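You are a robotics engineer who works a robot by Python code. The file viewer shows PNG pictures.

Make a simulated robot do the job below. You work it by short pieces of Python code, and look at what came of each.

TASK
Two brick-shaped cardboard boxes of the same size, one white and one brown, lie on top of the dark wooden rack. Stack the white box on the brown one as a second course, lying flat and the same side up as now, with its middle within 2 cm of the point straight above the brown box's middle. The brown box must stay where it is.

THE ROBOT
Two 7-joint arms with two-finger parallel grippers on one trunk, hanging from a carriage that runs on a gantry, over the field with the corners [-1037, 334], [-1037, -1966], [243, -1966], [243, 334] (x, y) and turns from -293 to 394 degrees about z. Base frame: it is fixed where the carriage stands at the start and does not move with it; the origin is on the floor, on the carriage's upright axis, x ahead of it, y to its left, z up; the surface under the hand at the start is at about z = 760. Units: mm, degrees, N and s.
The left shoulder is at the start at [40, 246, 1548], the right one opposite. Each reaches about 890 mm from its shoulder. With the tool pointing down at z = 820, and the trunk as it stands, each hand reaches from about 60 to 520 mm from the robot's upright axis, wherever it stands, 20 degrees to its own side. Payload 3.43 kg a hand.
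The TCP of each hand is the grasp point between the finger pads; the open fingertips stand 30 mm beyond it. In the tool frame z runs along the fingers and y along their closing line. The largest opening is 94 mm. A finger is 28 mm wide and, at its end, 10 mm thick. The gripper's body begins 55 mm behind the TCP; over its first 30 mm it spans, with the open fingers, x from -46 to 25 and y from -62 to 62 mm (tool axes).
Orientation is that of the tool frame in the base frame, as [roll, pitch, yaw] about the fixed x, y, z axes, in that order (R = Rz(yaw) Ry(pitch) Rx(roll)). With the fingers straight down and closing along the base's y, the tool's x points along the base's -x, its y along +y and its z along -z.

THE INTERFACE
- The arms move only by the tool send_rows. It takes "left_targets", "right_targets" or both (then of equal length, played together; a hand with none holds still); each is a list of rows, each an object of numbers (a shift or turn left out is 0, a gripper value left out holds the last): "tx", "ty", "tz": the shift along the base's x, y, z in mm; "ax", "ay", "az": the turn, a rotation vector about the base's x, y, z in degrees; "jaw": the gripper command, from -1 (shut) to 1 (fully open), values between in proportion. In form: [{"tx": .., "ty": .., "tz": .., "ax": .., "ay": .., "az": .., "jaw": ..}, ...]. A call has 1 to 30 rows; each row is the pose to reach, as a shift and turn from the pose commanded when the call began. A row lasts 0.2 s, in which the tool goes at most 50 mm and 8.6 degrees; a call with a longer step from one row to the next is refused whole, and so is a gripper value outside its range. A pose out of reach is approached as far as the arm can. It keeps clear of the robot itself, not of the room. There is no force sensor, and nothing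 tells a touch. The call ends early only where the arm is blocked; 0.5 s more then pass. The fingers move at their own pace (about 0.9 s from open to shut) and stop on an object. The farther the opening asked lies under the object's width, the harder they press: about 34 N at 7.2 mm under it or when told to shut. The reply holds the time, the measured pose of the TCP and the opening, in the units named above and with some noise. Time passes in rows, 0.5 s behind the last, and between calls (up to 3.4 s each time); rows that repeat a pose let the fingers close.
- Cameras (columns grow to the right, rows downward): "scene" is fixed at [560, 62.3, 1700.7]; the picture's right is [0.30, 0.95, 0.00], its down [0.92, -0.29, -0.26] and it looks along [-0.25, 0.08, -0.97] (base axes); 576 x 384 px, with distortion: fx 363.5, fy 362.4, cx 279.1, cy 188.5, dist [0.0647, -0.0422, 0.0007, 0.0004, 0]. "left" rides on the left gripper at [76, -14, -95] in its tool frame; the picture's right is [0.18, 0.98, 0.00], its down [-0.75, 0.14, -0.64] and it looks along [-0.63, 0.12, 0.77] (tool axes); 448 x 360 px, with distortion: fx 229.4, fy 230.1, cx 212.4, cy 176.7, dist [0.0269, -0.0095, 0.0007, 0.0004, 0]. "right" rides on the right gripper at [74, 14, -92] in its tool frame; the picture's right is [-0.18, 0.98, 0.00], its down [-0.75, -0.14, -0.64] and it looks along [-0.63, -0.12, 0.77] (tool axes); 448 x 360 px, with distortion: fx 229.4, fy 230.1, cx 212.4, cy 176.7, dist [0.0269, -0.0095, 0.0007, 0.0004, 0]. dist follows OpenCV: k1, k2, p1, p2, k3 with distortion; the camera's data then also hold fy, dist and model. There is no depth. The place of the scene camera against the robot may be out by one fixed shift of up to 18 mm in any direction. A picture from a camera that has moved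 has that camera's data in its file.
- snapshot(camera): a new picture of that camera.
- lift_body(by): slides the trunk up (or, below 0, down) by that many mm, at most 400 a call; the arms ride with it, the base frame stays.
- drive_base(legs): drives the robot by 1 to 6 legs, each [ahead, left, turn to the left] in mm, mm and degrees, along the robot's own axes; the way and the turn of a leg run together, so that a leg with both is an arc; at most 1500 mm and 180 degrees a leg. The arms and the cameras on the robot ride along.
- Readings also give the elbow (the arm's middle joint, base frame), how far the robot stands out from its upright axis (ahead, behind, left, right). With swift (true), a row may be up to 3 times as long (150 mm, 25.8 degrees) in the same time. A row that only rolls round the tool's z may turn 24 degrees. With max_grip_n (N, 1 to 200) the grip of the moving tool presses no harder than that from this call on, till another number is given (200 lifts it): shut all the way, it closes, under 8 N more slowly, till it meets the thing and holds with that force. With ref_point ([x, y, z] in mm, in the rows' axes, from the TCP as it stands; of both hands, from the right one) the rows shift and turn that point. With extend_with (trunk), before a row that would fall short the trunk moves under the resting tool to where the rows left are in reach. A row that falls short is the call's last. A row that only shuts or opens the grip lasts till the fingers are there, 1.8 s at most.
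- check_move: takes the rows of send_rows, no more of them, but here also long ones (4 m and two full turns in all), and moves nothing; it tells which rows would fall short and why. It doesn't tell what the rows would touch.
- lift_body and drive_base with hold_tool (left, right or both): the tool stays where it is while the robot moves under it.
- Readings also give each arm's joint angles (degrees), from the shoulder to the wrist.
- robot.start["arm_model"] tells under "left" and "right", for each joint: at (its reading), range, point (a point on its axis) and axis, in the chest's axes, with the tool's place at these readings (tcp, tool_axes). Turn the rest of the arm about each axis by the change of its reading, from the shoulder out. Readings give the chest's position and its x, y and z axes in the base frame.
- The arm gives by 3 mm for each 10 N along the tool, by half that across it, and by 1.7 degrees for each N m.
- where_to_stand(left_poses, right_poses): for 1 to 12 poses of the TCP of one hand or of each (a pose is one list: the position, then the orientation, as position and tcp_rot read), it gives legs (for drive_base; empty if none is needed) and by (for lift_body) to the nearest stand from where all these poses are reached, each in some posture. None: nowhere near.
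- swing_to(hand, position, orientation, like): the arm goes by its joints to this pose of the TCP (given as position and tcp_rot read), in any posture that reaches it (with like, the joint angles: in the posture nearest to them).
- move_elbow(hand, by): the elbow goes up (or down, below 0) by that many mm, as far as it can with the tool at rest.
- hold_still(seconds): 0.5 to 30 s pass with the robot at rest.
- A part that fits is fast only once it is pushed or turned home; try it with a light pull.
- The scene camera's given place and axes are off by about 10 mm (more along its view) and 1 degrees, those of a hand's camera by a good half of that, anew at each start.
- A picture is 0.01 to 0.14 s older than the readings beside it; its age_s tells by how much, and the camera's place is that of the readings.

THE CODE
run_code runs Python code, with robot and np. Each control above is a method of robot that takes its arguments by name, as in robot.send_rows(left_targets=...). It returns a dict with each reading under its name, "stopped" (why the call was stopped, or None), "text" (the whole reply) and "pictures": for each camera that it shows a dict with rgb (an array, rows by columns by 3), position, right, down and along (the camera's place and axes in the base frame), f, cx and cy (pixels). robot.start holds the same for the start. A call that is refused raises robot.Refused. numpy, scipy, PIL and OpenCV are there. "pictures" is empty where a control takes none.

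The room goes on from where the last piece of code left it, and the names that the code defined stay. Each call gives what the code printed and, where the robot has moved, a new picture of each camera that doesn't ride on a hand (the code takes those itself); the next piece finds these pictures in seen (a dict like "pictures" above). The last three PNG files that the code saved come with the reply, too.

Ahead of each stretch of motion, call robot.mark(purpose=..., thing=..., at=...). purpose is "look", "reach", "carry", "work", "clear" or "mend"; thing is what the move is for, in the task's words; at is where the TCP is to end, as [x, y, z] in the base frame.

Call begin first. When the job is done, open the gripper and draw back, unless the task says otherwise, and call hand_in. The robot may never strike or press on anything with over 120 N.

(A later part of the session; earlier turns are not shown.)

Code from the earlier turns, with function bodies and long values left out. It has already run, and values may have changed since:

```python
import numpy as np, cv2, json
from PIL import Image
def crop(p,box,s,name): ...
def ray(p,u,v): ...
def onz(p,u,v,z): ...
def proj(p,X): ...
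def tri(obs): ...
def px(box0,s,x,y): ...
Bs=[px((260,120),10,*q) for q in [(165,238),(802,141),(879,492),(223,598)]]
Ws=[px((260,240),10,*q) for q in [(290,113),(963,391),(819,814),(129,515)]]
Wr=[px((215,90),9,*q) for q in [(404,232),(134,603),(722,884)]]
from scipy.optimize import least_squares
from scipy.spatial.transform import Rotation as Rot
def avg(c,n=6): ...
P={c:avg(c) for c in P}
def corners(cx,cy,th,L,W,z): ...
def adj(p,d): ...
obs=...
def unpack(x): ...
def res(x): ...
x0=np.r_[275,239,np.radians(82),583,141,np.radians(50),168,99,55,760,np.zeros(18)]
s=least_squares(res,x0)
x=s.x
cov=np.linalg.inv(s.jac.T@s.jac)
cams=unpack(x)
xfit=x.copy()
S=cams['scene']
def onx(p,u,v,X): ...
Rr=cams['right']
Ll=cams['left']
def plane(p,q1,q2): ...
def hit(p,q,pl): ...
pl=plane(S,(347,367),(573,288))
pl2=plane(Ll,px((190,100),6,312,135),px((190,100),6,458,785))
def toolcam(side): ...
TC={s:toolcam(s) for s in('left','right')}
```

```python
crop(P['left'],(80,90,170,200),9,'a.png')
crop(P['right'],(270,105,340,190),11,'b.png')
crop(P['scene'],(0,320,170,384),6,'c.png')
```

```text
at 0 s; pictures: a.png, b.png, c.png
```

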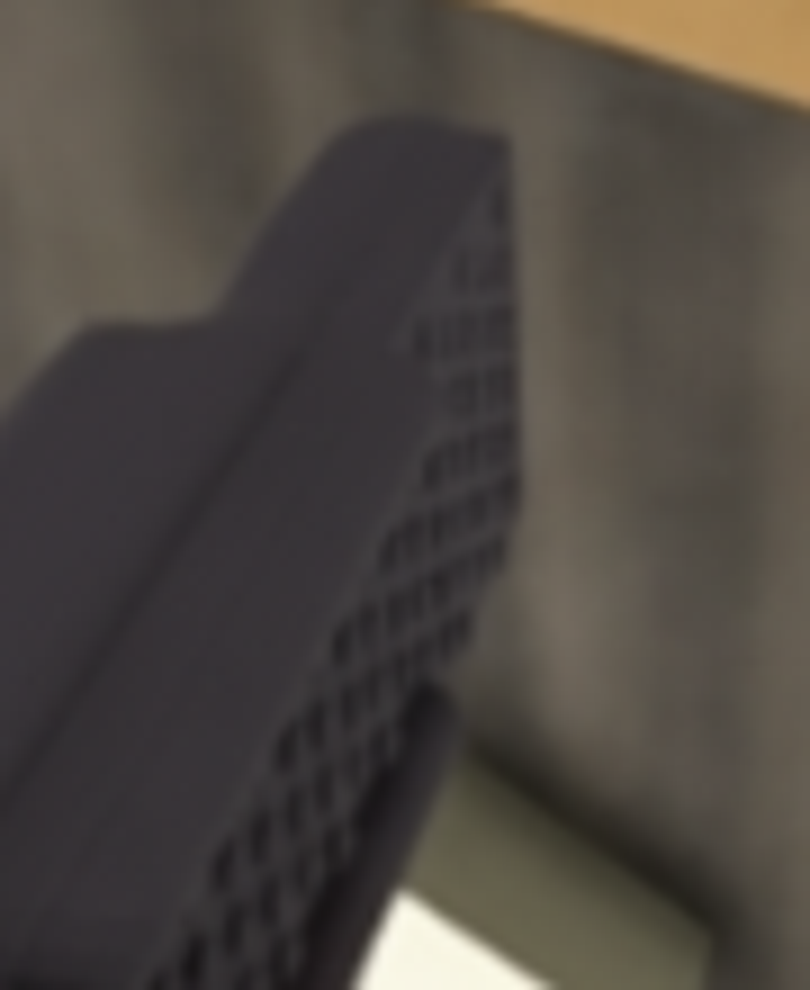

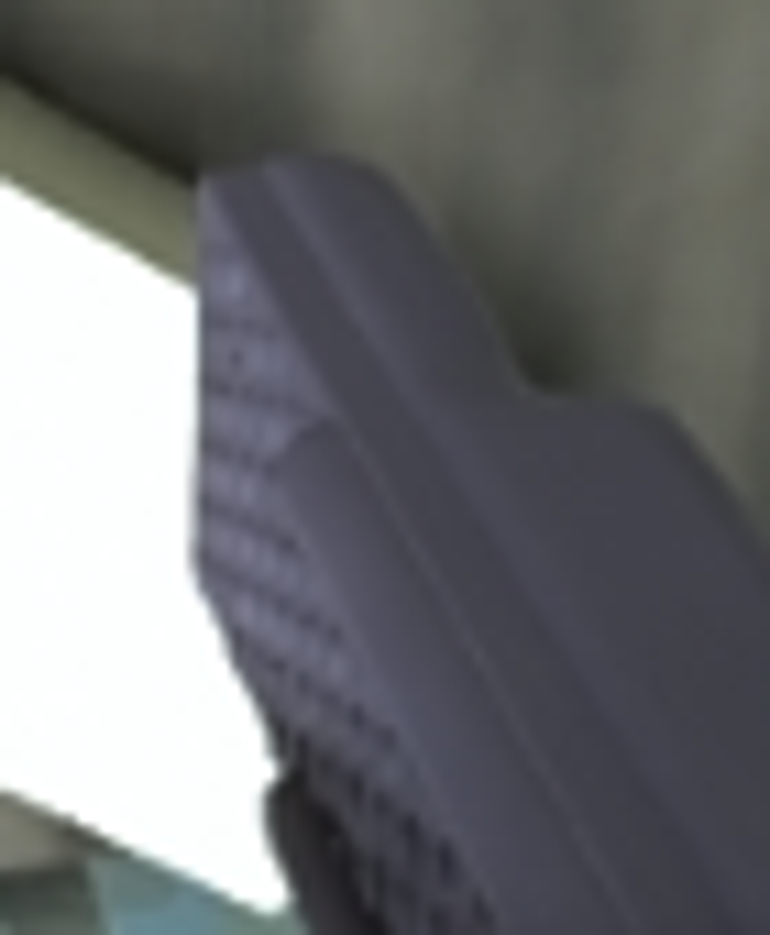

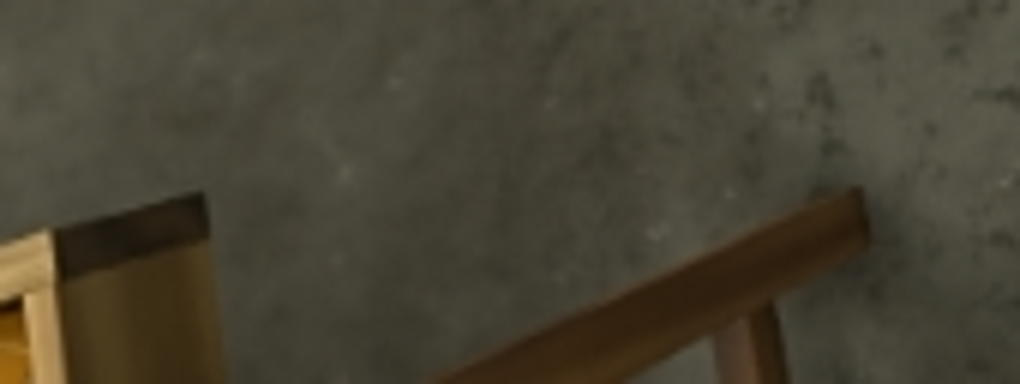

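```python
tips={'left':[((1,1),px((270,120),7,200,86)),((-1,1),px((270,120),7,82,332)),((1,-1),px((80,90),9,512,135)),((-1,-1),px((80,90),9,522,505))],
      'right':[((1,1),px((270,105),11,199,177)),((-1,1),px((270,105),11,191,565)),((1,-1),px((60,135),8,674,83)),((-1,-1),px((60,135),8,782,325))]}
screws={'left':[(-1,0,(139,482)),(-1,1,(304,495)),(1,1,(652,530)),(1,0,(781,543))],'right':[(-1,0,(180,530)),(-1,1,(285,519)),(1,1,(559,488)),(1,0,(685,475))]}
NOM={'left':dict(position=np.array([76,-14,-95.])),'right':dict(position=np.array([74,14,-92.]))}
def pose(r,s): return Rot.from_euler('xyz',r[s+'_tcp_rot'],degrees=True).as_matrix(),np.array(r[s+'_position'],float)
def totool(p,R,t):
    q=dict(p);q['position']=R.T@(p['position']-t)
    for k in('right','down','along'):q[k]=R.T@p[k]
    return q
def tobase(p,R,t):
    q=dict(p);q['position']=R@p['position']+t
    for k in('right','down','along'):q[k]=R@p[k]
    return q
def avg2(c,n=8):
    rs=[robot.snapshot(camera=c) for _ in range(n)]
    ps=[r['pictures'][c] for r in rs]
    p=dict(ps[-1]); p['rgb']=np.mean([q['rgb'] for q in ps],0).round().astype(np.uint8)
    for k in('position','right','down','along'): p[k]=np.mean([q[k] for q in ps],0)
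    return p,rs
p,rs=avg2('left')
for r in rs[:4]: print({k:v for k,v in r.items() if k in('t','left_position','left_tcp_rot','right_position')}, r['pictures']['left']['position'])
print(rs[0].keys())
```

```text
{} [ 164.2  296.3 1181.9]
{} [ 164.2  296.3 1181.9]
{} [ 164.2  296.3 1181.9]
{} [ 164.2  296.3 1181.9]
dict_keys(['stopped', 'text', 'taken', 'pictures'])
at 0 s; pictures: none, as the robot has not moved
```

```python
def adjc(p,d):
    C=np.stack([p['right'],p['down'],p['along']],1)
    q=dict(p);q['position']=p['position']+C@d[:3]
    C2=C@Rot.from_rotvec(np.radians(d[3:6])).as_matrix()
    q['right'],q['down'],q['along']=C2.T
    return q
TN={}
for s in('left','right'):
    q=dict(TC[s]);q['position']=NOM[s]['position'];TN[s]=q
CI={'scene':0,'left':1,'right':2}
def dcam(x,c): return x[10+6*CI[c]:16+6*CI[c]]
views={c:(c,P[c]) for c in P}   # name -> (camera, picture)
def res2(x,obs=obs):
    L,W,H,z0=x[6:10];r=[]
    vc={v:adjc(p,dcam(x,c)) for v,(c,p) in views.items()}
    for v,b,i,top,uv in obs:
        bb=x[0:3] if b=='B' else x[3:6]
        X=corners(*bb,L,W,z0+H*top)[i]
        r+=list((proj(vc[v],X)[0]-uv)/(0.4 if v=='scene' else 0.7))
    hw,zt,xs,zs,y0,y1=x[28:34]
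    for s in('left','right'):
        c=adjc(TN[s],dcam(x,s))
        for (sx,sy),uv in tips[s]: r+=list((proj(c,np.array([sx*hw,sy*47,zt]))[0]-uv)/0.7)
        for sy,k,uv in screws[s]: r+=list((proj(c,np.array([xs,sy*(y0,y1)[k],zs]))[0]-px((0,0),2,*uv))/1.0)
    r+=list(x[10:13]/10)+list(x[13:16]/0.7)+list(x[16:19]/5)+list(x[19:22]/0.6)+list(x[22:25]/5)+list(x[25:28]/0.6)+[(z0-760)/10,(zt-30)/0.5]
    return np.array(r)
x0=np.r_[xfit[:10],np.zeros(18),12.5,30,23,-65,35,20]
s=least_squares(res2,x0);x=s.x
cov=np.linalg.inv(s.jac.T@s.jac)
print(x[:10].round(2),np.degrees(x[[2,5]]),np.sqrt(np.diag(cov))[:10].round(2));print(x[10:28].reshape(3,6).round(2),x[28:].round(1));print(res2(x).round(1))
xfit=x.copy()
```

```text
[276.95 239.54   1.42 584.84 139.37   0.87 170.82 100.16  54.56 754.02] [81.50484296 49.95835025] [1.45 0.84 0.   3.31 1.06 0.   1.42 0.95 1.73 4.35]
[[  0.86   5.25  -0.48   0.23  -0.04   0.48]
 [ -3.17   0.93   5.39  -0.41   0.22   0.31]
 [ -3.11  -1.46 -13.96   0.42   0.05   0.09]] [ 13.3  30.   23.5 -61.8  39.   21.3]
[-0.5 -0.1 -0.3  0.5 -0.  -0.6 -0.6  0.5  0.6  0.4  0.1 -0.6  0.6 -0.2
  0.4 -0.1 -0.4 -0.   0.1  0.4  0.3  0.  -0.2  0.2 -0.5  0.1  0.1 -0.7
  0.4  0.3 -0.5 -0.3 -0.4 -0.1 -0.2 -0.5  0.3  0.2  0.4  0.8  0.1  0.
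  0.4  0.2 -0.2  0.2 -0.1 -0.2  0.   0.   0.3 -0.1 -0.2 -0.6  0.2  0.4
  0.2  0.  -0.2  0.2  0.3 -0.2  0.1 -0.1 -0.2 -0.  -0.3  0.5  0.3  0.1
 -0.3 -0.4 -0.1  0.1  0.1  0.1  0.1  0.5 -0.   0.3 -0.1  0.7 -0.6  0.2
  1.1 -0.7  0.4  0.5 -0.6 -0.3 -2.8  0.7  0.1  0.2 -0.6  0.1]
at 0 s; pictures: none, as the robot has not moved
```

```python
AM=robot.start['arm_model']
def fk(s,q):
    m=AM[s];R=np.eye(3);t=np.zeros(3);pts=[]
    for i in range(7):
        p=np.array(m['point'][i]);ax=np.array(m['axis'][i]);ax=ax/np.linalg.norm(ax)
        pts.append(R@p+t)
        Ri=Rot.from_rotvec(ax*np.radians(q[i]-m['at'][i])).as_matrix()
        t=t+R@(p-Ri@p);R=R@Ri
    return R@np.array(m['tool_axes']).T,R@np.array(m['tcp'])+t,pts
def ik(s,R,t,q0):
    rg=np.array(AM[s]['range'])
    def f(q):
        Rq,tq,_=fk(s,q)
        return np.r_[tq-t,np.degrees(Rot.from_matrix(Rq@R.T).as_rotvec())*3,(q-q0)*0.02]
    o=least_squares(f,np.clip(q0,rg[:,0]+1,rg[:,1]-1),bounds=(rg[:,0],rg[:,1]));return o.x,np.linalg.norm(o.fun[:6])
LEAN=np.radians(12);HW=13.3;SH=-15
def handpose(s,c,th,zc,gap,W=100.2):
    # c: box middle (x,y); zc: height of the fingertip contact; gap: air between fingertip and side
    a=np.array([np.cos(th),np.sin(th),0]);o=np.array([np.sin(th),-np.cos(th),0])*(1 if s=='right' else -1);Z=np.array([0,0,1.])
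    z=-np.cos(LEAN)*Z-np.sin(LEAN)*o;xx=np.cos(LEAN)*o-np.sin(LEAN)*Z
    R=np.stack([xx,np.cross(z,xx),z],1)
    cp=np.array([c[0],c[1],zc])+a*SH+o*(W/2+gap)
    return R,cp-R@np.array([-HW,0,30])
Wc,Wth,Bc,Bth=xfit[3:5],xfit[5],xfit[0:2],xfit[2]
keys=[(Wc,Wth,865,14),(Wc,Wth,776,0),(Wc,Wth,860,0),(Bc,Bth,860,0),(Bc,Bth,831,0),(Bc,Bth,940,25)]
def p6(R,t): return list(map(float,np.r_[t,Rot.from_matrix(R).as_euler('xyz',degrees=True)]))
print(robot.where_to_stand(left_poses=[p6(*handpose('left',*k)) for k in keys],right_poses=[p6(*handpose('right',*k)) for k in keys]))
for st in [(225,-190,62,200),(225,-150,55,200),(225,-130,45,180),(225,-200,65,170)]:
    print(st)
    Rb=Rot.from_euler('z',st[2],degrees=True).as_matrix();tb=np.array([st[0],st[1],1548-st[3]])
    for s in('left','right'):
        q=np.array(AM[s]['at'])
        for k in keys:
            R,t=handpose(s,*k);q,e=ik(s,Rb.T@R,Rb.T@(t-tb),q)
            print(' ',s,q.round(0),round(e,1),'elbow',(Rb@fk(s,q)[2][3]+tb).round(0))
```

```text
{'stopped': None, 'text': 'legs: [[239.9, 150.0, 0.0], [0.0, 0.0, 15.0]]\nby: -100.0', 'legs': [[239.9, 150.0, 0.0], [0.0, 0.0, 15.0]], 'by': -100.0, 'pictures': {}}
(225, -190, 62, 200)
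  left [ 15. -20. -19.  78. -14. -96. -64.] 0.0 elbow [ 188.   -2. 1051.]
  left [ 17. -18. -22.  61. -11. -81. -65.] 0.0 elbow [ 188.   13. 1053.]
  left [ 15. -20. -21.  76. -12. -95. -64.] 0.0 elbow [ 192.   -2. 1053.]
  left [ -11.  -17.   13.  117.   -9. -102.  -78.] 0.0 elbow [  93. -110. 1022.]
  left [-11. -17.  13. 113.  -9. -98. -79.] 0.0 elbow [  90. -112. 1022.]
  left [  -8.  -14.   11.  128.   -0. -115.  -84.] 3.1 elbow [  86.  -91. 1017.]
  right [   4.  -18.   24.  106.  -24. -106.  -78.] 0.0 elbow [ 401. -181. 1025.]
  right [  1. -13.  19.  93. -22. -91. -75.] 0.0 elbow [ 421. -209. 1016.]
  right [   3.  -17.   21.  105.  -22. -105.  -77.] 0.0 elbow [ 402. -188. 1023.]
  right [  8. -20. -22.  84. -22. -99. -63.] 0.0 elbow [ 384. -148. 1040.]
  right [  8. -18. -22.  80. -21. -94. -63.] 0.0 elbow [ 393. -150. 1037.]
  right [   9.  -23.  -19.   95.  -18. -112.  -69.] 0.0 elbow [ 371. -137. 1048.]
(225, -150, 55, 200)
  left [  7. -17. -20.  89. -12. -98. -61.] 0.0 elbow [ 176.   19. 1033.]
  left [  9. -15. -22.  73. -11. -83. -61.] 0.0 elbow [ 173.   34. 1032.]
  left [  8. -17. -22.  87. -11. -97. -60.] 0.0 elbow [ 179.   21. 1035.]
  left [-21. -21.  16. 127.  -6. -99. -80.] 0.0 elbow [  89. -111. 1039.]
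  left [-21. -21.  17. 122.  -6. -95. -81.] 0.0 elbow [  88. -113. 1039.]
  left [ -17.  -21.   18.  138.   -4. -114.  -84.] 0.0 elbow [ 102.  -96. 1034.]
  right [   2.  -19.   20.  107.  -26. -107.  -80.] 0.0 elbow [ 390. -166. 1026.]
  right [ -0. -13.  15.  93. -24. -92. -77.] 0.0 elbow [ 409. -197. 1016.]
  right [   1.  -18.   16.  106.  -23. -105.  -79.] 0.0 elbow [ 390. -174. 1024.]
  right [   3.  -20.  -27.   87.  -24. -100.  -64.] 0.0 elbow [ 371. -147. 1036.]
  right [  4. -18. -28.  83. -23. -95. -63.] 0.0 elbow [ 380. -149. 1033.]
  right [   4.  -23.  -26.   98.  -18. -113.  -71.] 0.0 elbow [ 359. -135. 1044.]
(225, -130, 45, 180)
  left [  1. -13. -15.  96. -10. -96. -59.] 0.0 elbow [ 164.   37. 1040.]
  left [  3. -11. -17.  80.  -9. -82. -59.] 0.0 elbow [ 165.   52. 1039.]
  left [  2. -13. -17.  94.  -9. -95. -59.] 0.0 elbow [ 168.   40. 1041.]
  left [ -29.  -23.   17.  130.   20.  -93. -100.] 0.1 elbow [  76. -106. 1078.]
  left [ -27.  -23.   15.  125.   36.  -89. -114.] 0.0 elbow [  84.  -99. 1074.]
  left [ -32.  -12.   13.  143.   28. -107.  -98.] 0.0 elbow [  19.  -78. 1069.]
  right [   4.  -19.   14.   98.  -36. -104.  -73.] 0.0 elbow [ 392. -165. 1048.]
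  right [  3. -10.   6.  84. -31. -88. -70.] 0.0 elbow [ 421. -200. 1036.]
  right [   3.  -18.   10.   98.  -31. -102.  -73.] 0.0 elbow [ 392. -173. 1046.]
  right [  4. -21. -33.  80. -30. -96. -61.] 0.0 elbow [ 364. -145. 1060.]
  right [  5. -19. -34.  76. -29. -91. -61.] 0.0 elbow [ 375. -146. 1058.]
  right [   3.  -23.  -34.   93.  -15. -109.  -75.] 0.0 elbow [ 353. -140. 1065.]
(225, -200, 65, 170)
  left [ 18. -20. -20.  68. -13. -90. -66.] 0.0 elbow [ 187.   -2. 1088.]
  left [ 23. -20. -22.  48. -10. -73. -67.] 0.0 elbow [ 198.   19. 1100.]
  left [ 18. -21. -22.  66. -11. -89. -66.] 0.0 elbow [ 192.   -3. 1091.]
  left [ -8. -15.  11. 110. -10. -98. -77.] 0.0 elbow [  88. -111. 1049.]
  left [ -9. -15.  12. 105. -10. -93. -78.] 0.0 elbow [  84. -111. 1048.]
  left [  -6.  -17.   14.  121.   -9. -111.  -81.] 0.0 elbow [ 103. -100. 1051.]
  right [   4.  -18.   29.  102.  -31. -102.  -73.] 0.0 elbow [ 404. -185. 1054.]
  right [  1. -10.  22.  88. -26. -86. -70.] 0.0 elbow [ 435. -214. 1043.]
  right [   3.  -17.   25.  102.  -26. -100.  -74.] 0.0 elbow [ 406. -193. 1051.]
  right [  9. -18. -19.  80. -24. -94. -61.] 0.0 elbow [ 396. -149. 1067.]
  right [ 10. -16. -20.  75. -23. -89. -61.] 0.0 elbow [ 405. -148. 1065.]
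  right [   8.  -22.  -15.   92.  -23. -107.  -66.] 0.0 elbow [ 375. -143. 1075.]
at 0 s; pictures: scene
```

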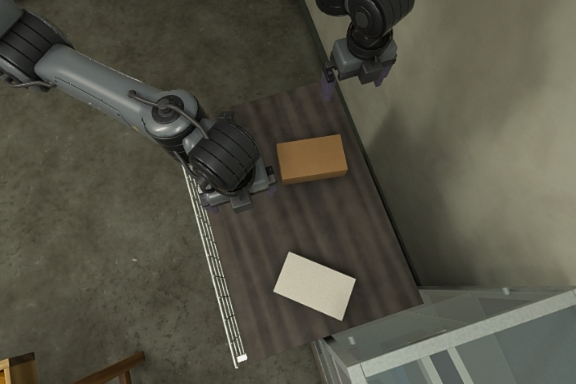

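```python
def show(r):
    for k in ('stopped','t','left_position','left_tcp_rot','left_gripper_width','left_joint angles','left_elbow','right_position','right_tcp_rot','right_gripper_width','right_joint angles','right_elbow','robot x, y, heading','chest position'):
        print(k,r.get(k))
th=np.radians(62);V=np.array([[np.sin(th),-(1-np.cos(th))],[1-np.cos(th),np.sin(th)]])/th
leg=np.linalg.solve(V,np.array([228.,-190]));print(leg)
robot.mark(purpose='reach',thing='white box',at=[float(v) for v in handpose('right',Wc,Wth,776,0)[1]])
r=robot.drive_base(legs=[[float(leg[0]),float(leg[1]),62.0]]);show(r);print(r['text'])
```

```text
[ 102.50541019 -294.44762414]
stopped None
t 3.2
left_position [61.5, 174.4, 1087.1]
left_tcp_rot [-180.0, -0.1, -117.9]
left_gripper_width 94.0
left_joint angles [-31.8, -0.8, 7.5, 131.8, 18.1, -100.7, -24.6]
left_elbow [-46.1, -167.1, 1243.4]
right_position [367.5, 182.8, 1087.3]
right_tcp_rot [180.0, 0.0, -118.0]
right_gripper_width 94.0
right_joint angles [9.6, -6.0, -41.8, 92.8, 7.9, -104.1, 34.5]
right_elbow [450.1, -165.7, 1220.3]
robot x, y, heading [223.9, -181.7, 62.1]
chest position [223.9, -182.1, 1547.7]
t: 3.2
left_position: [61.5, 174.4, 1087.1]
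left_tcp_rot: [-180.0, -0.1, -117.9]
left_gripper_width: 94.0
left_joint angles: [-31.8, -0.8, 7.5, 131.8, 18.1, -100.7, -24.6]
left_elbow: [-46.1, -167.1, 1243.4]
right_position: [367.5, 182.8, 1087.3]
right_tcp_rot: [180.0, 0.0, -118.0]
right_gripper_width: 94.0
right_joint angles: [9.6, -6.0, -41.8, 92.8, 7.9, -104.1, 34.5]
right_elbow: [450.1, -165.7, 1220.3]
trunk travel left (down, up): [-781.0, 0.0]
robot x, y, heading: [223.9, -181.7, 62.1]
stands out: [443.0, 180.0, 372.0, 309.0]
chest position: [223.9, -182.1, 1547.7]
chest axes: [[0.4684, 0.8835, 0.0], [-0.8835, 0.4684, 0.0001], [0.0001, -0.0001, 1.0]]
at 3 s; pictures: scene
```

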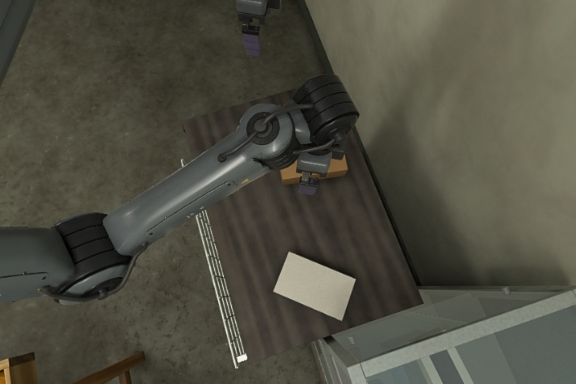

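```python
P1={c:avg(c) for c in('left','right')}
r=robot.lift_body(by=-175);show(r)
P2={c:avg(c) for c in('left','right')}
def save2(Pd,name,s=2):
    im=np.hstack([Pd['left']['rgb'],Pd['right']['rgb']]);Image.fromarray(im).resize((im.shape[1]*s,im.shape[0]*s),Image.LANCZOS).save(name)
save2(P1,'a.png');save2(P2,'b.png')
```

```text
stopped None
t 5.9
left_position [62.7, 174.3, 912.7]
left_tcp_rot [-180.0, -0.1, -117.9]
left_gripper_width 94.0
left_joint angles [-31.8, -0.8, 7.5, 131.8, 18.1, -100.6, -24.6]
left_elbow [-46.8, -165.9, 1070.5]
right_position [368.3, 183.4, 915.4]
right_tcp_rot [180.0, 0.0, -118.0]
right_gripper_width 94.0
right_joint angles [9.5, -6.1, -41.6, 92.8, 7.4, -104.0, 34.8]
right_elbow [446.3, -167.5, 1047.9]
robot x, y, heading [224.1, -181.8, 62.1]
chest position [224.2, -181.6, 1373.7]
at 6 s; pictures: scene, a.png, b.png
```

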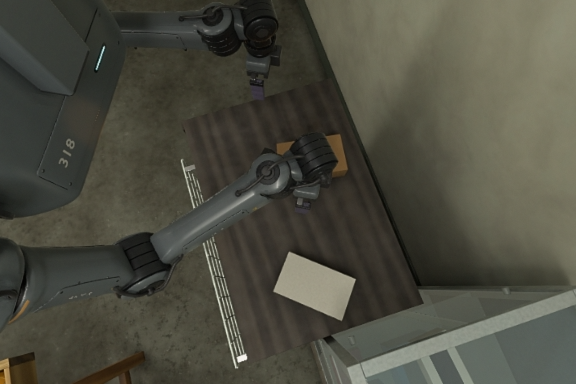

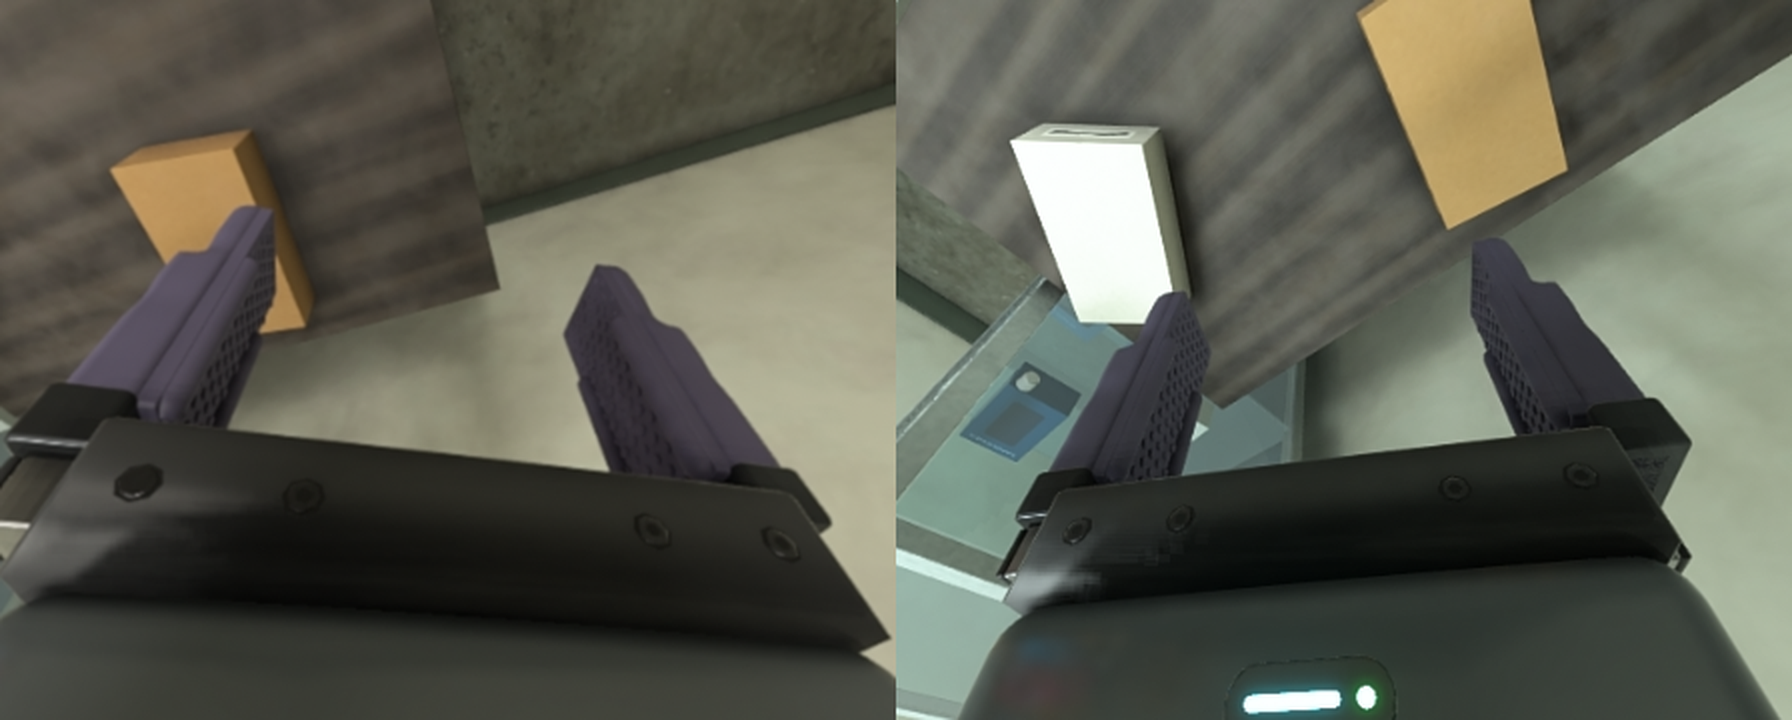

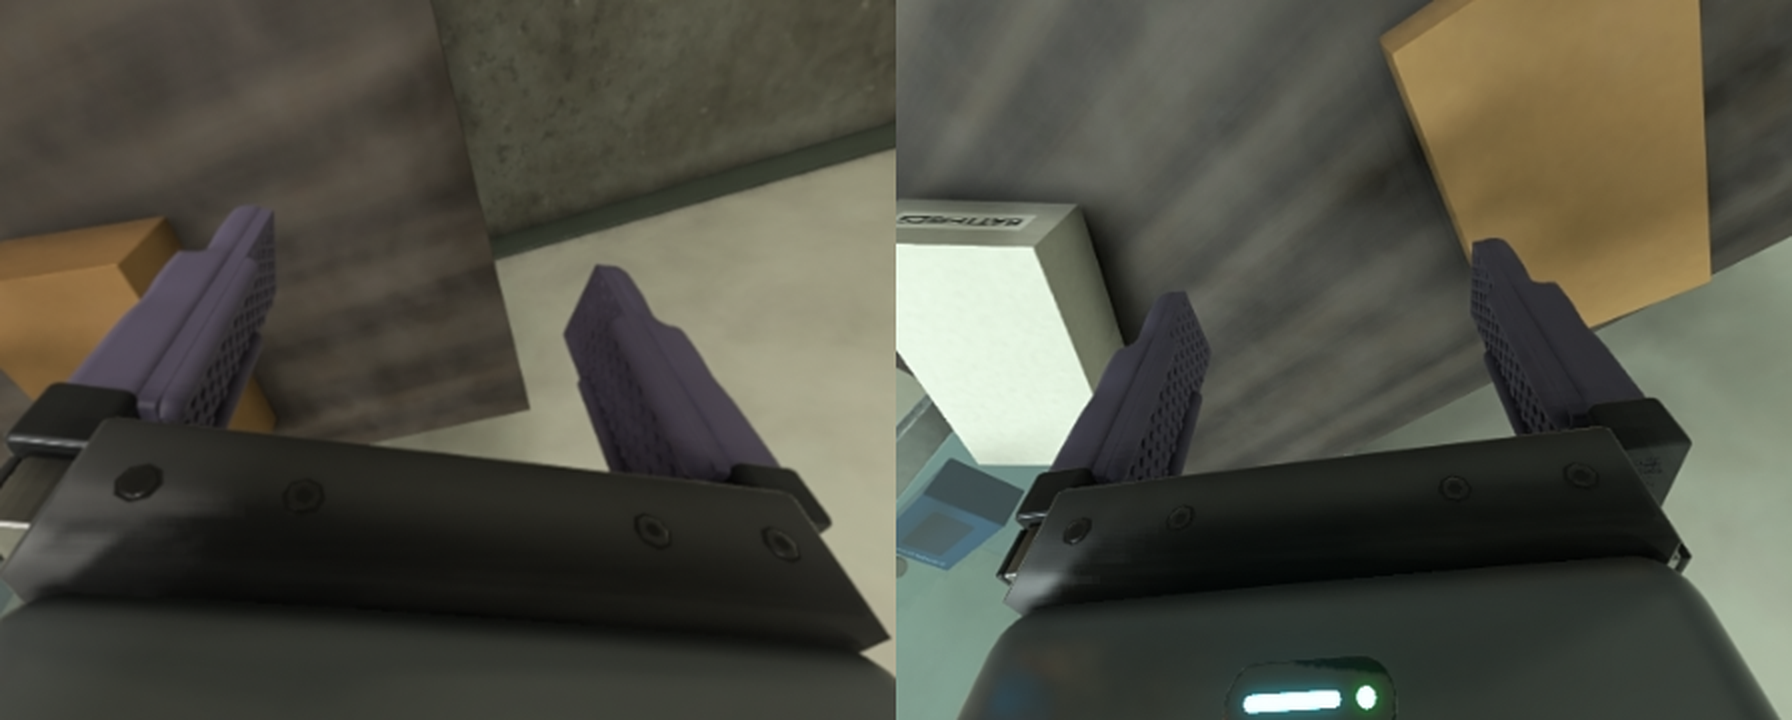

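```python
views.update({'l1':('left',P1['left']),'r1':('right',P1['right']),'l2':('left',P2['left']),'r2':('right',P2['right'])})
h=lambda x,y:px((0,0),2,x,y)
obs2=obs+[('l1','B',3,1,h(110,169)),('l1','B',0,1,h(234,148)),('l1','B',0,0,h(251,129)),('l1','B',1,1,h(305,327)),
('r1','W',3,1,h(115,141)),('r1','W',0,1,h(247,144)),('r1','W',0,0,h(263,127)),('r1','W',2,1,h(184,322)),('r1','B',3,1,h(466,19)),('r1','B',2,1,h(553,230)),('r1','B',1,1,h(672,169)),
('l2','B',0,1,h(117,263)),('l2','B',0,0,h(163,216)),('r2','W',0,1,h(137,247)),('r2','W',0,0,h(185,205)),('r2','W',2,1,h(79,463)),('r2','B',3,1,h(496,53)),('r2','B',3,0,h(484,41)),('r2','B',1,1,h(815,282))]
def fit(obs_):
    s=least_squares(res2,xfit,args=(obs_,),loss='soft_l1');x=s.x
    cov=np.linalg.inv(s.jac.T@s.jac)
    print(x[:10].round(2),np.degrees(x[[2,5]]),np.sqrt(np.diag(cov))[:10].round(2));print(x[10:28].reshape(3,6).round(2),x[28:].round(1));print(res2(x,obs_).round(1))
    return x
xfit=fit(obs2)
Wc,Wth,Bc,Bth=xfit[3:5],xfit[5],xfit[0:2],xfit[2]
CMD={'left':(Rot.from_euler('xyz',[180,0,-117.9],degrees=True).as_matrix(),np.array([62.1,174.3,912.7])),
     'right':(Rot.from_euler('xyz',[180,0,-117.95],degrees=True).as_matrix(),np.array([368.0,183.2,913.8]))}
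def rowof(s,R,t,jaw=None):
    R0,t0=CMD[s];v=np.degrees(Rot.from_matrix(R@R0.T).as_rotvec());d=t-t0
    o=dict(tx=d[0],ty=d[1],tz=d[2],ax=v[0],ay=v[1],az=v[2]);o={k:float(v) for k,v in o.items()}
    if jaw is not None:o['jaw']=float(jaw)
    return o
def interp(A,B,u):
    v=Rot.from_matrix(B[0]@A[0].T).as_rotvec()
    return Rot.from_rotvec(v*u).as_matrix()@A[0],A[1]+(B[1]-A[1])*u
def ease(u): return 0.5*u+0.5*(3*u*u-2*u**3)
JAW=2*72/94-1
N=17
path={s:[interp(CMD[s],handpose(s,Wc,Wth,868,14),ease((i+1)/N)) for i in range(N)] for s in CMD}
rows={s:[rowof(s,*p,jaw=JAW) for p in path[s]] for s in CMD}
for s in CMD: print(s,rows[s][-1])
print([round(np.linalg.norm(a[1]-b[1])) for a,b in zip(path['left'],path['right'])])
print(robot.check_move(left_targets=rows['left'],right_targets=rows['right'])['text'])
```

```text
[276.21 240.45   1.42 582.84 139.65   0.87 169.73  99.77  52.72 757.47] [81.27977376 49.70928952] [0.48 0.57 0.   1.17 0.87 0.   0.64 0.49 1.11 1.59]
[[  1.73   6.16   1.6    0.4   -0.05   0.67]
 [ -3.1    0.94   4.89  -0.46   0.17   0.44]
 [ -3.11  -1.23 -14.61   0.53   0.05   0.1 ]] [ 13.4  30.   23.5 -62.1  39.1  21.4]
[-0.3 -0.1  0.   0.6 -0.3 -0.4 -0.7  0.6  0.3  0.5 -0.1 -0.4  0.8 -0.3
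  0.6 -0.  -0.2 -0.4  0.1  0.1  1.  -0.1  0.2 -0.  -0.6  0.2  0.9 -0.3
  0.8  0.7  0.6 -0.4  0.  -0.1  0.  -0.6  1.   0.1  0.8  1.1  0.2 -0.1
  0.3  0.7 -0.8  0.  -1.6  0.6  0.2  0.3 -0.3 -0.3 -0.6 -0.7 -0.7  0.7
  0.9  0.2 -0.7 -0.4 -1.5  0.7 -1.1 -0.2 -0.8  0.9 -0.9 -0.2  0.5 -0.4
  0.8 -1.  -1.4 -1.   2.   0.4  0.8  0.1 -0.2 -2.4  2.2 -0.3 -0.5 -0.3
 -0.3 -0.5  0.2  0.2  0.7  0.2 -0.2 -0.1  0.1  0.6  0.2 -0.1 -0.1 -0.1
 -0.3  0.2 -0.4  0.3  0.1  0.3 -0.   0.9  0.4  0.1 -0.3 -0.4 -0.1  0.
  0.1 -0.   0.2  0.6  0.2  0.6 -0.1  1.  -0.6  0.2  1.  -0.8  0.3  0.7
 -0.6 -0.2 -2.9  0.9  0.1  0.2 -0.3 -0. ]
left {'tx': 447.46230390244335, 'ty': 7.807050226668366, 'tz': -18.120797465862097, 'ax': 2.6017448347939145, 'ay': -13.504773323727717, 'az': -101.97134778878592, 'jaw': 0.5319148936170213}
right {'tx': 268.71158069279295, 'ty': -108.8879414299819, 'tz': -19.220797465862006, 'ax': 12.73410496784425, 'ay': 2.447510666079502, 'az': 77.35665047185782, 'jaw': 0.5319148936170213}
[300, 292, 283, 273, 262, 250, 239, 228, 217, 207, 197, 189, 182, 177, 172, 169, 167]
left hand would fall short: row 13, 14, 15, 16, 17 (row 13: the arm would meet the robot's body; short by 9.0 mm and 2.0 degrees; the last pose is in reach with the trunk moved by -50.0 mm; with extend_with the robot looks for a place from which the rows are in reach)
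at 6 s; pictures: scene
```

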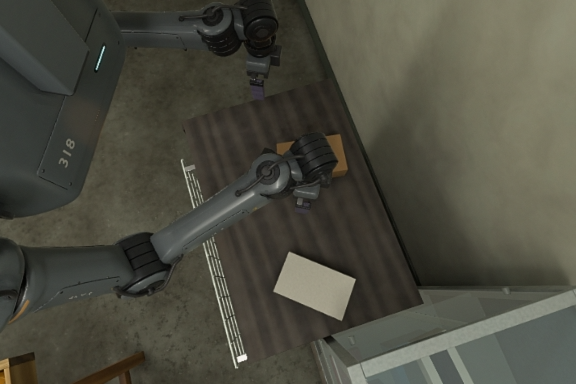

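```python
def chk(pl,pr):
    kw={}
    if pl: kw['left_targets']=[rowof('left',*p) for p in pl]
    if pr: kw['right_targets']=[rowof('right',*p) for p in pr]
    return robot.check_move(**kw)['text']
print('left only',chk(path['left'],None))
print('right only',chk(None,path['right']))
# right far out of the way
far=(CMD['right'][0],np.array([640,-120,1000.]))
pr=[interp(CMD['right'],far,min(1,(i+1)/5)) for i in range(N)]
print('right away',chk(path['left'],pr))
print(robot.where_to_stand(left_poses=[p6(*handpose('left',*k)) for k in keys],right_poses=[p6(*handpose('right',*k)) for k in keys])['text'])
for i in (10,11,12,13,16): print(i+1,path['left'][i][1].round(0),path['right'][i][1].round(0))
```

```text
left only left hand would fall short: row 10, 11, 12, 13, 14, 15, 16, 17 (row 10: the arm would meet the other arm; short by 28.0 mm and 7.0 degrees; the last pose is in reach with the trunk moved by -50.0 mm; with extend_with the robot looks for a place from which the rows are in reach)
right only every row is in reach
right away left hand would fall short: row 13, 14, 15, 16, 17 (row 13: the arm would meet the robot's body; short by 9.0 mm and 2.0 degrees; the last pose is in reach with the trunk moved by -50.0 mm; with extend_with the robot looks for a place from which the rows are in reach)
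right hand would fall short: row 3, 4, 5, 6, 7, 8, 9, 10, 11, 12, 13, 14, 15, 16, 17 (row 3: the arm would meet the robot's body; short by 48.0 mm and 0.0 degrees; another posture of the arm reaches the last pose; with extend_with the robot looks for a place from which the rows are in reach)
legs: []
by: -200.0
11 [367. 180. 900.] [551. 109. 901.]
12 [397. 180. 899.] [569. 102. 899.]
13 [426. 181. 898.] [586.  95. 898.]
14 [452. 181. 897.] [602.  88. 897.]
17 [510. 182. 895.] [637.  74. 895.]
at 6 s; pictures: scene
```

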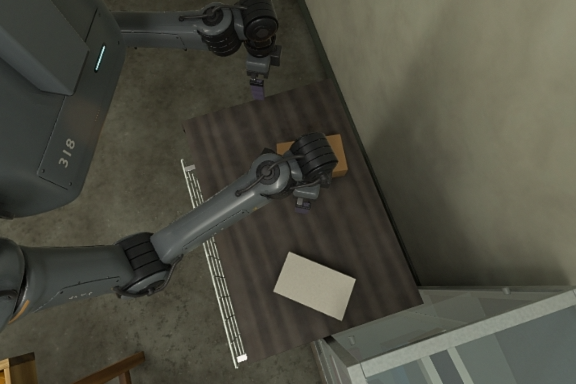

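```python
def full(s,dz):
    up=lambda p:(p[0],p[1]+np.array([0,0,dz]))
    st=up(CMD[s]);ps=[st]
    hv=up(handpose(s,Wc,Wth,868,14))
    ps+=[interp(st,hv,(i+1)/8) for i in range(8)]
    ps+=[up(handpose(s,Wc,Wth,779,12)),up(handpose(s,Wc,Wth,779,-4)),up(handpose(s,Wc,Wth,860,-4))]
    for i in range(8):
        u=(i+1)/8;ps.append(up(handpose(s,Wc+(Bc-Wc)*u,Wth+(Bth-Wth)*u,860,-4)))
    ps+=[up(handpose(s,Bc,Bth,832,-4)),up(handpose(s,Bc,Bth,832,15)),up(handpose(s,Bc,Bth,920,25))]
    return ps
for dz in (0,40,80,120,160,200):
    print(dz,chk(full('left',dz),full('right',dz)))
```

```text
0 left hand would fall short: row 8, 9, 10, 11, 12, 13, 14, 15, 21 (row 8: the arm would meet the robot's body; short by 36.0 mm and 8.0 degrees; another posture of the arm reaches the last pose; with extend_with the robot looks for a place from which the rows are in reach)
right hand would fall short: row 9, 10, 11, 18, 19, 20, 21, 22, 23 (row 9: the arm would meet the robot's body; short by 37.0 mm and 10.0 degrees; another posture of the arm reaches the last pose; with extend_with the robot looks for a place from which the rows are in reach)
40 left hand would fall short: row 1, 2, 3, 4, 5, 6, 7, 8, 9, 10, 11, 12, 13, 14, 15, 16 (row 1: the arm would meet the robot's body; short by 34.0 mm and 0.0 degrees; another posture of the arm reaches the last pose; with extend_with the robot looks for a place from which the rows are in reach)
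right hand would fall short: row 3, 4, 5, 6, 7, 8, 9, 10, 19, 20, 21, 22 (row 3: the arm would meet the robot's body; short by 17.0 mm and 5.0 degrees; another posture of the arm reaches the last pose; with extend_with the robot looks for a place from which the rows are in reach)
80 left hand would fall short: row 1, 2, 3, 4, 5, 6, 7, 8, 9, 10, 11, 12, 13, 23 (row 1: the arm would meet the robot's body; short by 74.0 mm and 0.0 degrees; another posture of the arm reaches the last pose; with extend_with the robot looks for a place from which the rows are in reach)
right hand would fall short: row 1, 2, 3, 4, 5, 6, 7, 8, 9, 10, 11, 19, 20, 21, 22, 23 (row 1: joint 6 at its end (1 is at the shoulder); short by 8.0 mm and 0.0 degrees; another posture of the arm reaches the last pose; with extend_with the robot looks for a place from which the rows are in reach)
120 left hand would fall short: row 1, 2, 3, 4, 5, 6, 7, 8, 9, 10, 11, 12, 13, 14, 15, 16, 17, 18, 19, 20, 23 (row 1: the arm would meet the robot's body; short by 114.0 mm and 0.0 degrees; another posture of the arm reaches the last pose; with extend_with the robot looks for a place from which the rows are in reach)
right hand would fall short: row 1, 2, 3, 4, 5, 6, 7, 8, 9, 10, 11, 12, 13, 14, 15, 16, 17, 18, 19, 20, 21, 22, 23 (row 1: joint 6 at its end (1 is at the shoulder); short by 48.0 mm and 0.0 degrees; another posture of the arm reaches the last pose; with extend_with the robot looks for a place from which the rows are in reach)
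160 left hand would fall short: row 1, 2, 3, 4, 5, 6, 7, 8, 9, 10, 11, 12, 13, 14, 15, 16, 17, 18, 19, 20, 21, 22, 23 (row 1: the arm would meet the robot's body; short by 154.0 mm and 0.0 degrees; another posture of the arm reaches the last pose; with extend_with the robot looks for a place from which the rows are in reach)
right hand would fall short: row 1, 2, 3, 4, 5, 6, 7, 8, 9, 10, 11, 12, 13, 14, 15, 16, 17, 18, 19, 20, 21, 22, 23 (row 1: joint 6 at its end (1 is at the shoulder); short by 88.0 mm and 0.0 degrees; another posture of the arm reaches the last pose; with extend_with the robot looks for a place from which the rows are in reach)
200 left hand would fall short: row 1, 2, 3, 4, 5, 6, 7, 8, 9, 10, 11, 12, 13, 14, 15, 16, 17, 18, 19, 20, 21, 22, 23 (row 1: the arm would meet the robot's body; short by 195.0 mm and 0.0 degrees; another posture of the arm reaches the last pose; with extend_with the robot looks for a place from which the rows are in reach)
right hand would fall short: row 1, 2, 3, 4, 5, 6, 7, 8, 9, 10, 11, 12, 13, 14, 15, 16, 17, 18, 19, 20, 21, 22, 23 (row 1: joint 6 at its end (1 is at the shoulder); short by 128.0 mm and 0.0 degrees; another posture of the arm reaches the last pose; with extend_with the robot looks for a place from which the rows are in reach)
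at 6 s; pictures: scene
```

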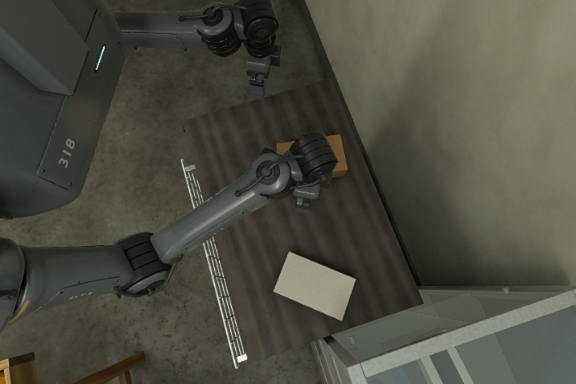

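```python
Rb=Rot.from_euler('z',62.1,degrees=True).as_matrix();tb=np.array([224.1,-181.8,1373.7])
Q={'left':np.array(r['left_joint angles']),'right':np.array(r['right_joint angles'])}
def trace(s,ps,q,Rb=Rb,tb=tb,sub=3):
    prev=None
    for i,p in enumerate(ps):
        for k in range(sub):
            pp=p if prev is None else interp(prev,p,(k+1)/sub)
            q,e=ik(s,Rb.T@pp[0],Rb.T@(pp[1]-tb),q)
        prev=p
        pts=fk(s,q)[2]
        print(s,i+1,q.round(0),round(e,1),'elb',pts[3].round(0),'wr',pts[5].round(0))
trace('left',path['left'],Q['left'],sub=1)
trace('right',full('right',0)[:12],Q['right'])
trace('left',full('left',40)[:1],Q['left'])
trace('right',[interp(CMD['right'],far,min(1,(i+1)/5)) for i in range(5)],Q['right'])
```

```text
left 1 [ -31.   -0.    5.  131.   17. -100.  -25.] 0.0 elb [-110.  248. -306.] wr [ 245.  298. -272.]
left 2 [ -30.    1.    2.  131.   15. -100.  -25.] 0.0 elb [-104.  251. -308.] wr [ 254.  282. -272.]
left 3 [ -29.    1.   -1.  130.   13. -100.  -25.] 0.0 elb [ -95.  254. -312.] wr [ 264.  264. -273.]
left 4 [ -27.    2.   -4.  128.   11. -100.  -26.] 0.0 elb [ -83.  255. -317.] wr [ 275.  244. -275.]
left 5 [ -24.    2.   -7.  126.    9. -101.  -27.] 0.0 elb [ -69.  253. -322.] wr [ 288.  222. -276.]
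left 6 [ -21.    1.  -10.  124.    7. -101.  -29.] 0.0 elb [ -53.  249. -327.] wr [ 302.  198. -277.]
left 7 [ -18.    0.  -13.  121.    5. -101.  -32.] 0.0 elb [ -34.  241. -332.] wr [ 318.  173. -279.]
left 8 [ -14.   -1.  -15.  117.    2. -101.  -35.] 0.0 elb [ -15.  230. -335.] wr [ 334.  148. -281.]
left 9 [ -11.   -3.  -17.  113.   -0. -100.  -39.] 0.0 elb [   5.  218. -337.] wr [ 350.  123. -282.]
left 10 [  -8.   -6.  -19.  109.   -2. -100.  -42.] 0.0 elb [  25.  204. -337.] wr [ 367.   97. -284.]
left 11 [ -4.  -8. -20. 104.  -5. -99. -46.] 0.0 elb [  45.  189. -335.] wr [ 384.   72. -286.]
left 12 [ -1. -10. -20.  99.  -7. -99. -50.] 0.0 elb [  64.  175. -332.] wr [ 401.   48. -287.]
left 13 [  2. -13. -21.  94.  -9. -98. -53.] 0.0 elb [  83.  162. -327.] wr [ 416.   25. -289.]
left 14 [  6. -15. -21.  89. -11. -96. -56.] 0.0 elb [ 101.  150. -320.] wr [ 431.    4. -290.]
left 15 [  9. -16. -20.  84. -13. -95. -59.] 0.0 elb [ 118.  140. -313.] wr [ 444.  -15. -291.]
left 16 [ 12. -18. -20.  79. -14. -94. -61.] 0.0 elb [ 133.  131. -306.] wr [ 455.  -31. -292.]
left 17 [ 14. -19. -20.  75. -15. -93. -63.] 0.0 elb [ 145.  125. -300.] wr [ 464.  -43. -293.]
right 1 [  10.   -6.  -42.   93.    7. -104.   35.] 0.0 elb [ 118. -189. -326.] wr [ 390.   44. -270.]
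right 2 [   6.   -4.  -36.   97.    3. -103.   24.] 0.0 elb [ 100. -205. -332.] wr [ 390.    4. -272.]
right 3 [   2.   -3.  -29.  101.   -2. -102.   12.] 0.0 elb [  80. -214. -336.] wr [ 390.  -36. -275.]
right 4 [  -1.   -4.  -21.  104.   -7. -100.   -1.] 0.0 elb [  61. -213. -338.] wr [ 391.  -77. -278.]
right 5 [  -4.   -6.  -13.  106.  -12. -100.  -15.] 0.0 elb [  47. -204. -338.] wr [ 394. -118. -281.]
right 6 [ -5.  -9.  -3. 107. -17. -99. -29.] 0.0 elb [  42. -189. -335.] wr [ 397. -160. -284.]
right 7 [  -4.  -13.    7.  107.  -22. -100.  -45.] 0.0 elb [  46. -171. -332.] wr [ 400. -201. -287.]
right 8 [  -1.  -17.   17.  106.  -26. -101.  -60.] 0.0 elb [  62. -157. -328.] wr [ 405. -242. -290.]
right 9 [   3.  -19.   27.  104.  -30. -103.  -75.] 0.0 elb [  84. -150. -323.] wr [ 411. -283. -293.]
right 10 [  0. -11.  22.  90. -28. -88. -72.] 0.0 elb [  71. -190. -334.] wr [ 411. -281. -382.]
right 11 [  0. -11.  19.  90. -27. -87. -70.] 0.0 elb [  70. -190. -334.] wr [ 415. -266. -382.]
right 12 [   2.  -18.   23.  103.  -28. -101.  -73.] 0.0 elb [  78. -155. -326.] wr [ 415. -266. -301.]
left 1 [ -31.    1.    7.  138.   17. -107.  -22.] 0.0 elb [-109.  259. -305.] wr [ 239.  310. -231.]
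right 1 [   2.    2.  -36.  108.    7. -109.   30.] 0.0 elb [  75. -237. -338.] wr [ 362.  -33. -253.]
right 2 [  -7.    7.  -28.  121.    7. -112.   22.] 0.0 elb [  27. -271. -339.] wr [ 334. -109. -235.]
right 3 [ -16.    9.  -17.  131.    9. -113.   10.] 0.0 elb [ -22. -290. -332.] wr [ 306. -186. -218.]
right 4 [ -23.    7.   -3.  138.   14. -115.   -7.] 0.0 elb [ -62. -288. -322.] wr [ 277. -262. -201.]
right 5 [ -23.  -10.   22.  142.   -0. -115.  -24.] 5.6 elb [ -65. -200. -320.] wr [ 243. -336. -186.]
at 6 s; pictures: none, as the robot has not moved
```

```python
def ik_j2(s,R,t,q0,j2):
    rg=np.array(AM[s]['range'])
    def f(q):
        Rq,tq,_=fk(s,q)
        return np.r_[tq-t,np.degrees(Rot.from_matrix(Rq@R.T).as_rotvec())*3,(q[1]-j2)*1.0]
    o=least_squares(f,np.clip(q0,rg[:,0]+1,rg[:,1]-1),bounds=(rg[:,0],rg[:,1]));return o.x,np.linalg.norm(o.fun[:6])
aW=np.array([np.cos(Wth),np.sin(Wth)])
HOV={s:handpose(s,Wc-20*aW,Wth,890,16) for s in CMD}
seed={'left':np.array([15,0,-45,78,10,-90,-70.]),'right':np.array([-10,10,-10,106,10,-100,-85.])}
for s in CMD:
  for j2 in (5,15,25):
    q,e=ik_j2(s,Rb.T@HOV[s][0],Rb.T@(HOV[s][1]-tb),seed[s],j2)
    print('==',s,j2,q.round(0),round(e,2),'elbow base',(Rb@fk(s,q)[2][3]+tb).round(0))
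    ps=[HOV[s]]+full(s,0)[9:]
    prev=ps[0];qs=[];el=[]
    for p in ps[1:]:
        for k in range(3):
            pp=interp(prev,p,(k+1)/3);q,e=ik(s,Rb.T@pp[0],Rb.T@(pp[1]-tb),q);qs.append(q);el.append(Rb@fk(s,q)[2][3]+tb)
        prev=p
    qs=np.array(qs);print('  min',qs.min(0).round(0),'max',qs.max(0).round(0),np.min(el,0).round(0),np.max(el,0).round(0))
```

```text
== left 5 [ 13. -16. -35.  82.  34. -98. -98.] 5.13 elbow base [ 167.    4. 1067.]
  min [ -13.  -23.  -29.   56.   13. -109. -102.] max [ 16.  -5.   6. 123.  31. -77. -87.] [  32. -102. 1037.] [ 204.    2. 1086.]
== left 15 [ 13. -15. -36.  83.  35. -98. -98.] 7.5 elbow base [ 165.    6. 1066.]
  min [ -13.  -23.  -29.   56.   13. -109. -102.] max [ 16.  -5.   6. 123.  31. -77. -87.] [  32. -102. 1037.] [ 204.    2. 1086.]
== left 25 [ 13. -14. -37.  83.  36. -98. -98.] 9.89 elbow base [ 163.    8. 1065.]
  min [ -13.  -23.  -29.   56.   13. -109. -102.] max [ 16.  -5.   6. 123.  31. -77. -87.] [  32. -102. 1037.] [ 204.    2. 1086.]
== right 5 [  -2.    5.   -8.  109.   54. -110. -121.] 0.0 elbow base [ 493. -254. 1035.]
  min [  -1.  -20.  -40.   75.   41. -107. -135.] max [  14.   -1.   12.  102.   54.  -86. -109.] [ 378. -235. 1035.] [ 468. -132. 1068.]
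== right 15 [   3.   14.  -19.  106.   75. -115. -130.] 0.5 elbow base [ 545. -256. 1044.]
  min [   3.  -22.  -45.   72.   55. -109. -152.] max [  18.    6.   13.   98.   77.  -84. -119.] [ 369. -234. 1038.] [ 508. -118. 1076.]
== right 25 [   3.   16.  -22.  106.   79. -115. -131.] 4.56 elbow base [ 557. -258. 1047.]
  min [   4.  -23.  -46.   71.   56. -110. -155.] max [  18.    8.   13.   97.   81.  -84. -120.] [ 368. -233. 1039.] [ 519. -116. 1077.]
at 6 s; pictures: none, as the robot has not moved
```

```python
import re
def tocur(p,st):
    # pose p as seen from stand st -> the same pose relative to the trunk as it stands now
    Rs=Rot.from_euler('z',st[2],degrees=True).as_matrix();ts=np.array([st[0],st[1],tb[2]+st[3]])
    return Rb@Rs.T@p[0],Rb@Rs.T@(p[1]-ts)+tb
def plan(s,st,carry=True):
    hv=tocur(handpose(s,Wc,Wth,868,14),st)
    ps=[interp(CMD[s],hv,(i+1)/8) for i in range(8)]
    ks=[(Wc,Wth,779,12),(Wc,Wth,779,-4),(Wc,Wth,860,-4)]
    if carry:
        ks+=[(Wc+(Bc-Wc)*u,Wth+(Bth-Wth)*u,860,-4) for u in np.arange(1,9)/8]+[(Bc,Bth,832,-4),(Bc,Bth,832,15),(Bc,Bth,910,25)]
    return ps+[tocur(handpose(s,*k),st) for k in ks]
def short(t): return re.sub(r'; (another|the last|with extend)[^)]*','',t).replace('\n',' | ')
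import time
for lean in (12,6,3):
    LEAN=np.radians(lean)
    for st,c in [((224.1,-181.8,62.1,0),True),((224.1,-181.8,43,0),False),((224.1,-181.8,62.1,-100),True),((224.1,-181.8,62.1,60),True)]:
        t0=time.time();print(lean,st,short(chk(plan('left',st,c),plan('right',st,c))),round(time.time()-t0,1))
```

```text
12 (224.1, -181.8, 62.1, 0) left hand would fall short: row 7, 8, 9, 10, 11, 12, 13, 14, 20 (row 7: the arm would meet the robot's body; short by 37.0 mm and 8.0 degrees) | right hand would fall short: row 7, 9, 10, 18, 19, 20, 21, 22 (row 7: the arm would meet the robot's body; short by 16.0 mm and 4.0 degrees) 1.3
12 (224.1, -181.8, 43, 0) left hand would fall short: row 8, 9, 10, 11 (row 8: the arm would meet the robot's body; short by 4.0 mm and 1.0 degrees) | right hand would fall short: row 7, 9, 10, 11 (row 7: the arm would meet the robot's body; short by 21.0 mm and 12.0 degrees) 0.5
12 (224.1, -181.8, 62.1, -100) left hand would fall short: row 1, 2, 3, 4, 5, 6, 7, 8, 9, 10, 11, 12, 22 (row 1: the arm would meet the robot's body; short by 23.0 mm and 5.0 degrees) | right hand would fall short: row 3, 4, 5, 6, 7, 8, 9, 11, 12, 13, 18, 19, 20, 21, 22 (row 3: the arm would meet the robot's body; short by 28.0 mm and 7.0 degrees) 2.3
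12 (224.1, -181.8, 62.1, 60) left hand would fall short: row 7, 8, 9, 10, 11, 12, 13, 14, 17, 19, 22 (row 7: the arm would meet the robot's body; short by 45.0 mm and 10.0 degrees) | right hand would fall short: row 8, 9, 10, 11, 12, 13, 14, 15, 16, 17, 18, 19, 20, 21, 22 (row 8: the arm would meet the robot's body; short by 26.0 mm and 7.0 degrees) 1.5
6 (224.1, -181.8, 62.1, 0) left hand would fall short: row 7, 8, 9, 10, 11, 12, 13 (row 7: the arm would meet the other arm; short by 47.0 mm and 10.0 degrees) | right hand would fall short: row 3, 4, 5, 6, 7, 11, 18, 19, 20, 21, 22 (row 3: the arm would meet the robot's body; short by 7.0 mm and 2.0 degrees) 1.5
6 (224.1, -181.8, 43, 0) right hand would fall short: row 4, 5, 6, 7, 8, 11 (row 4: the arm would meet the robot's body; short by 12.0 mm and 7.0 degrees) 0.3
6 (224.1, -181.8, 62.1, -100) left hand would fall short: row 1, 2, 3, 4, 5, 6, 7, 8, 9, 10, 11, 12, 13, 14, 15, 16, 17, 18, 19, 20, 21, 22 (row 1: the arm would meet the robot's body; short by 33.0 mm and 7.0 degrees) | right hand would fall short: row 2, 3, 4, 5, 6, 7, 8, 9, 10, 11, 12, 13, 14, 15, 16, 17, 18, 19, 20, 21, 22 (row 2: the arm would meet the robot's body; short by 9.0 mm and 2.0 degrees) 2.4
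6 (224.1, -181.8, 62.1, 60) left hand would fall short: row 7, 8, 9, 10, 11, 12 (row 7: the arm would meet the robot's body; short by 10.0 mm and 2.0 degrees) | right hand would fall short: row 18 (row 18: the arm would meet the robot's body; short by 8.0 mm and 1.0 degrees) 1.0
3 (224.1, -181.8, 62.1, 0) left hand would fall short: row 2, 3, 4, 5, 6, 7, 8, 9, 11 (row 2: the arm would meet the robot's body; short by 32.0 mm and 7.0 degrees) | right hand would fall short: row 3, 4, 5, 6, 7, 8, 9, 11, 19, 20, 21, 22 (row 3: the arm would meet the robot's body; short by 9.0 mm and 2.0 degrees) 2.4
3 (224.1, -181.8, 43, 0) left hand would fall short: row 9 (row 9: the arm would meet the other arm; short by 59.0 mm and 0.0 degrees) | right hand would fall short: row 3, 4, 5, 6, 7, 8, 9, 11 (row 3: the arm would meet the robot's body; short by 10.0 mm and 6.0 degrees) 0.6
3 (224.1, -181.8, 62.1, -100) left hand would fall short: row 1, 2, 3, 4, 5, 6, 7, 8, 9, 10, 11, 12, 13, 14, 15, 16, 17, 18, 19, 20, 21, 22 (row 1: the arm would meet the robot's body; short by 36.0 mm and 8.0 degrees) | right hand would fall short: row 3, 4, 5, 6, 7, 8, 9, 10, 11, 12, 13, 14, 15, 16, 17, 18, 19, 20, 21, 22 (row 3: the arm would meet the robot's body; short by 35.0 mm and 10.0 degrees) 2.9
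3 (224.1, -181.8, 62.1, 60) left hand would fall short: row 8, 9, 10, 11, 12 (row 8: the arm would meet the robot's body; short by 59.0 mm and 13.0 degrees) | right hand would fall short: row 19 (row 19: the arm would meet the robot's body; short by 36.0 mm and 4.0 degrees) 1.3
at 6 s; pictures: scene
```

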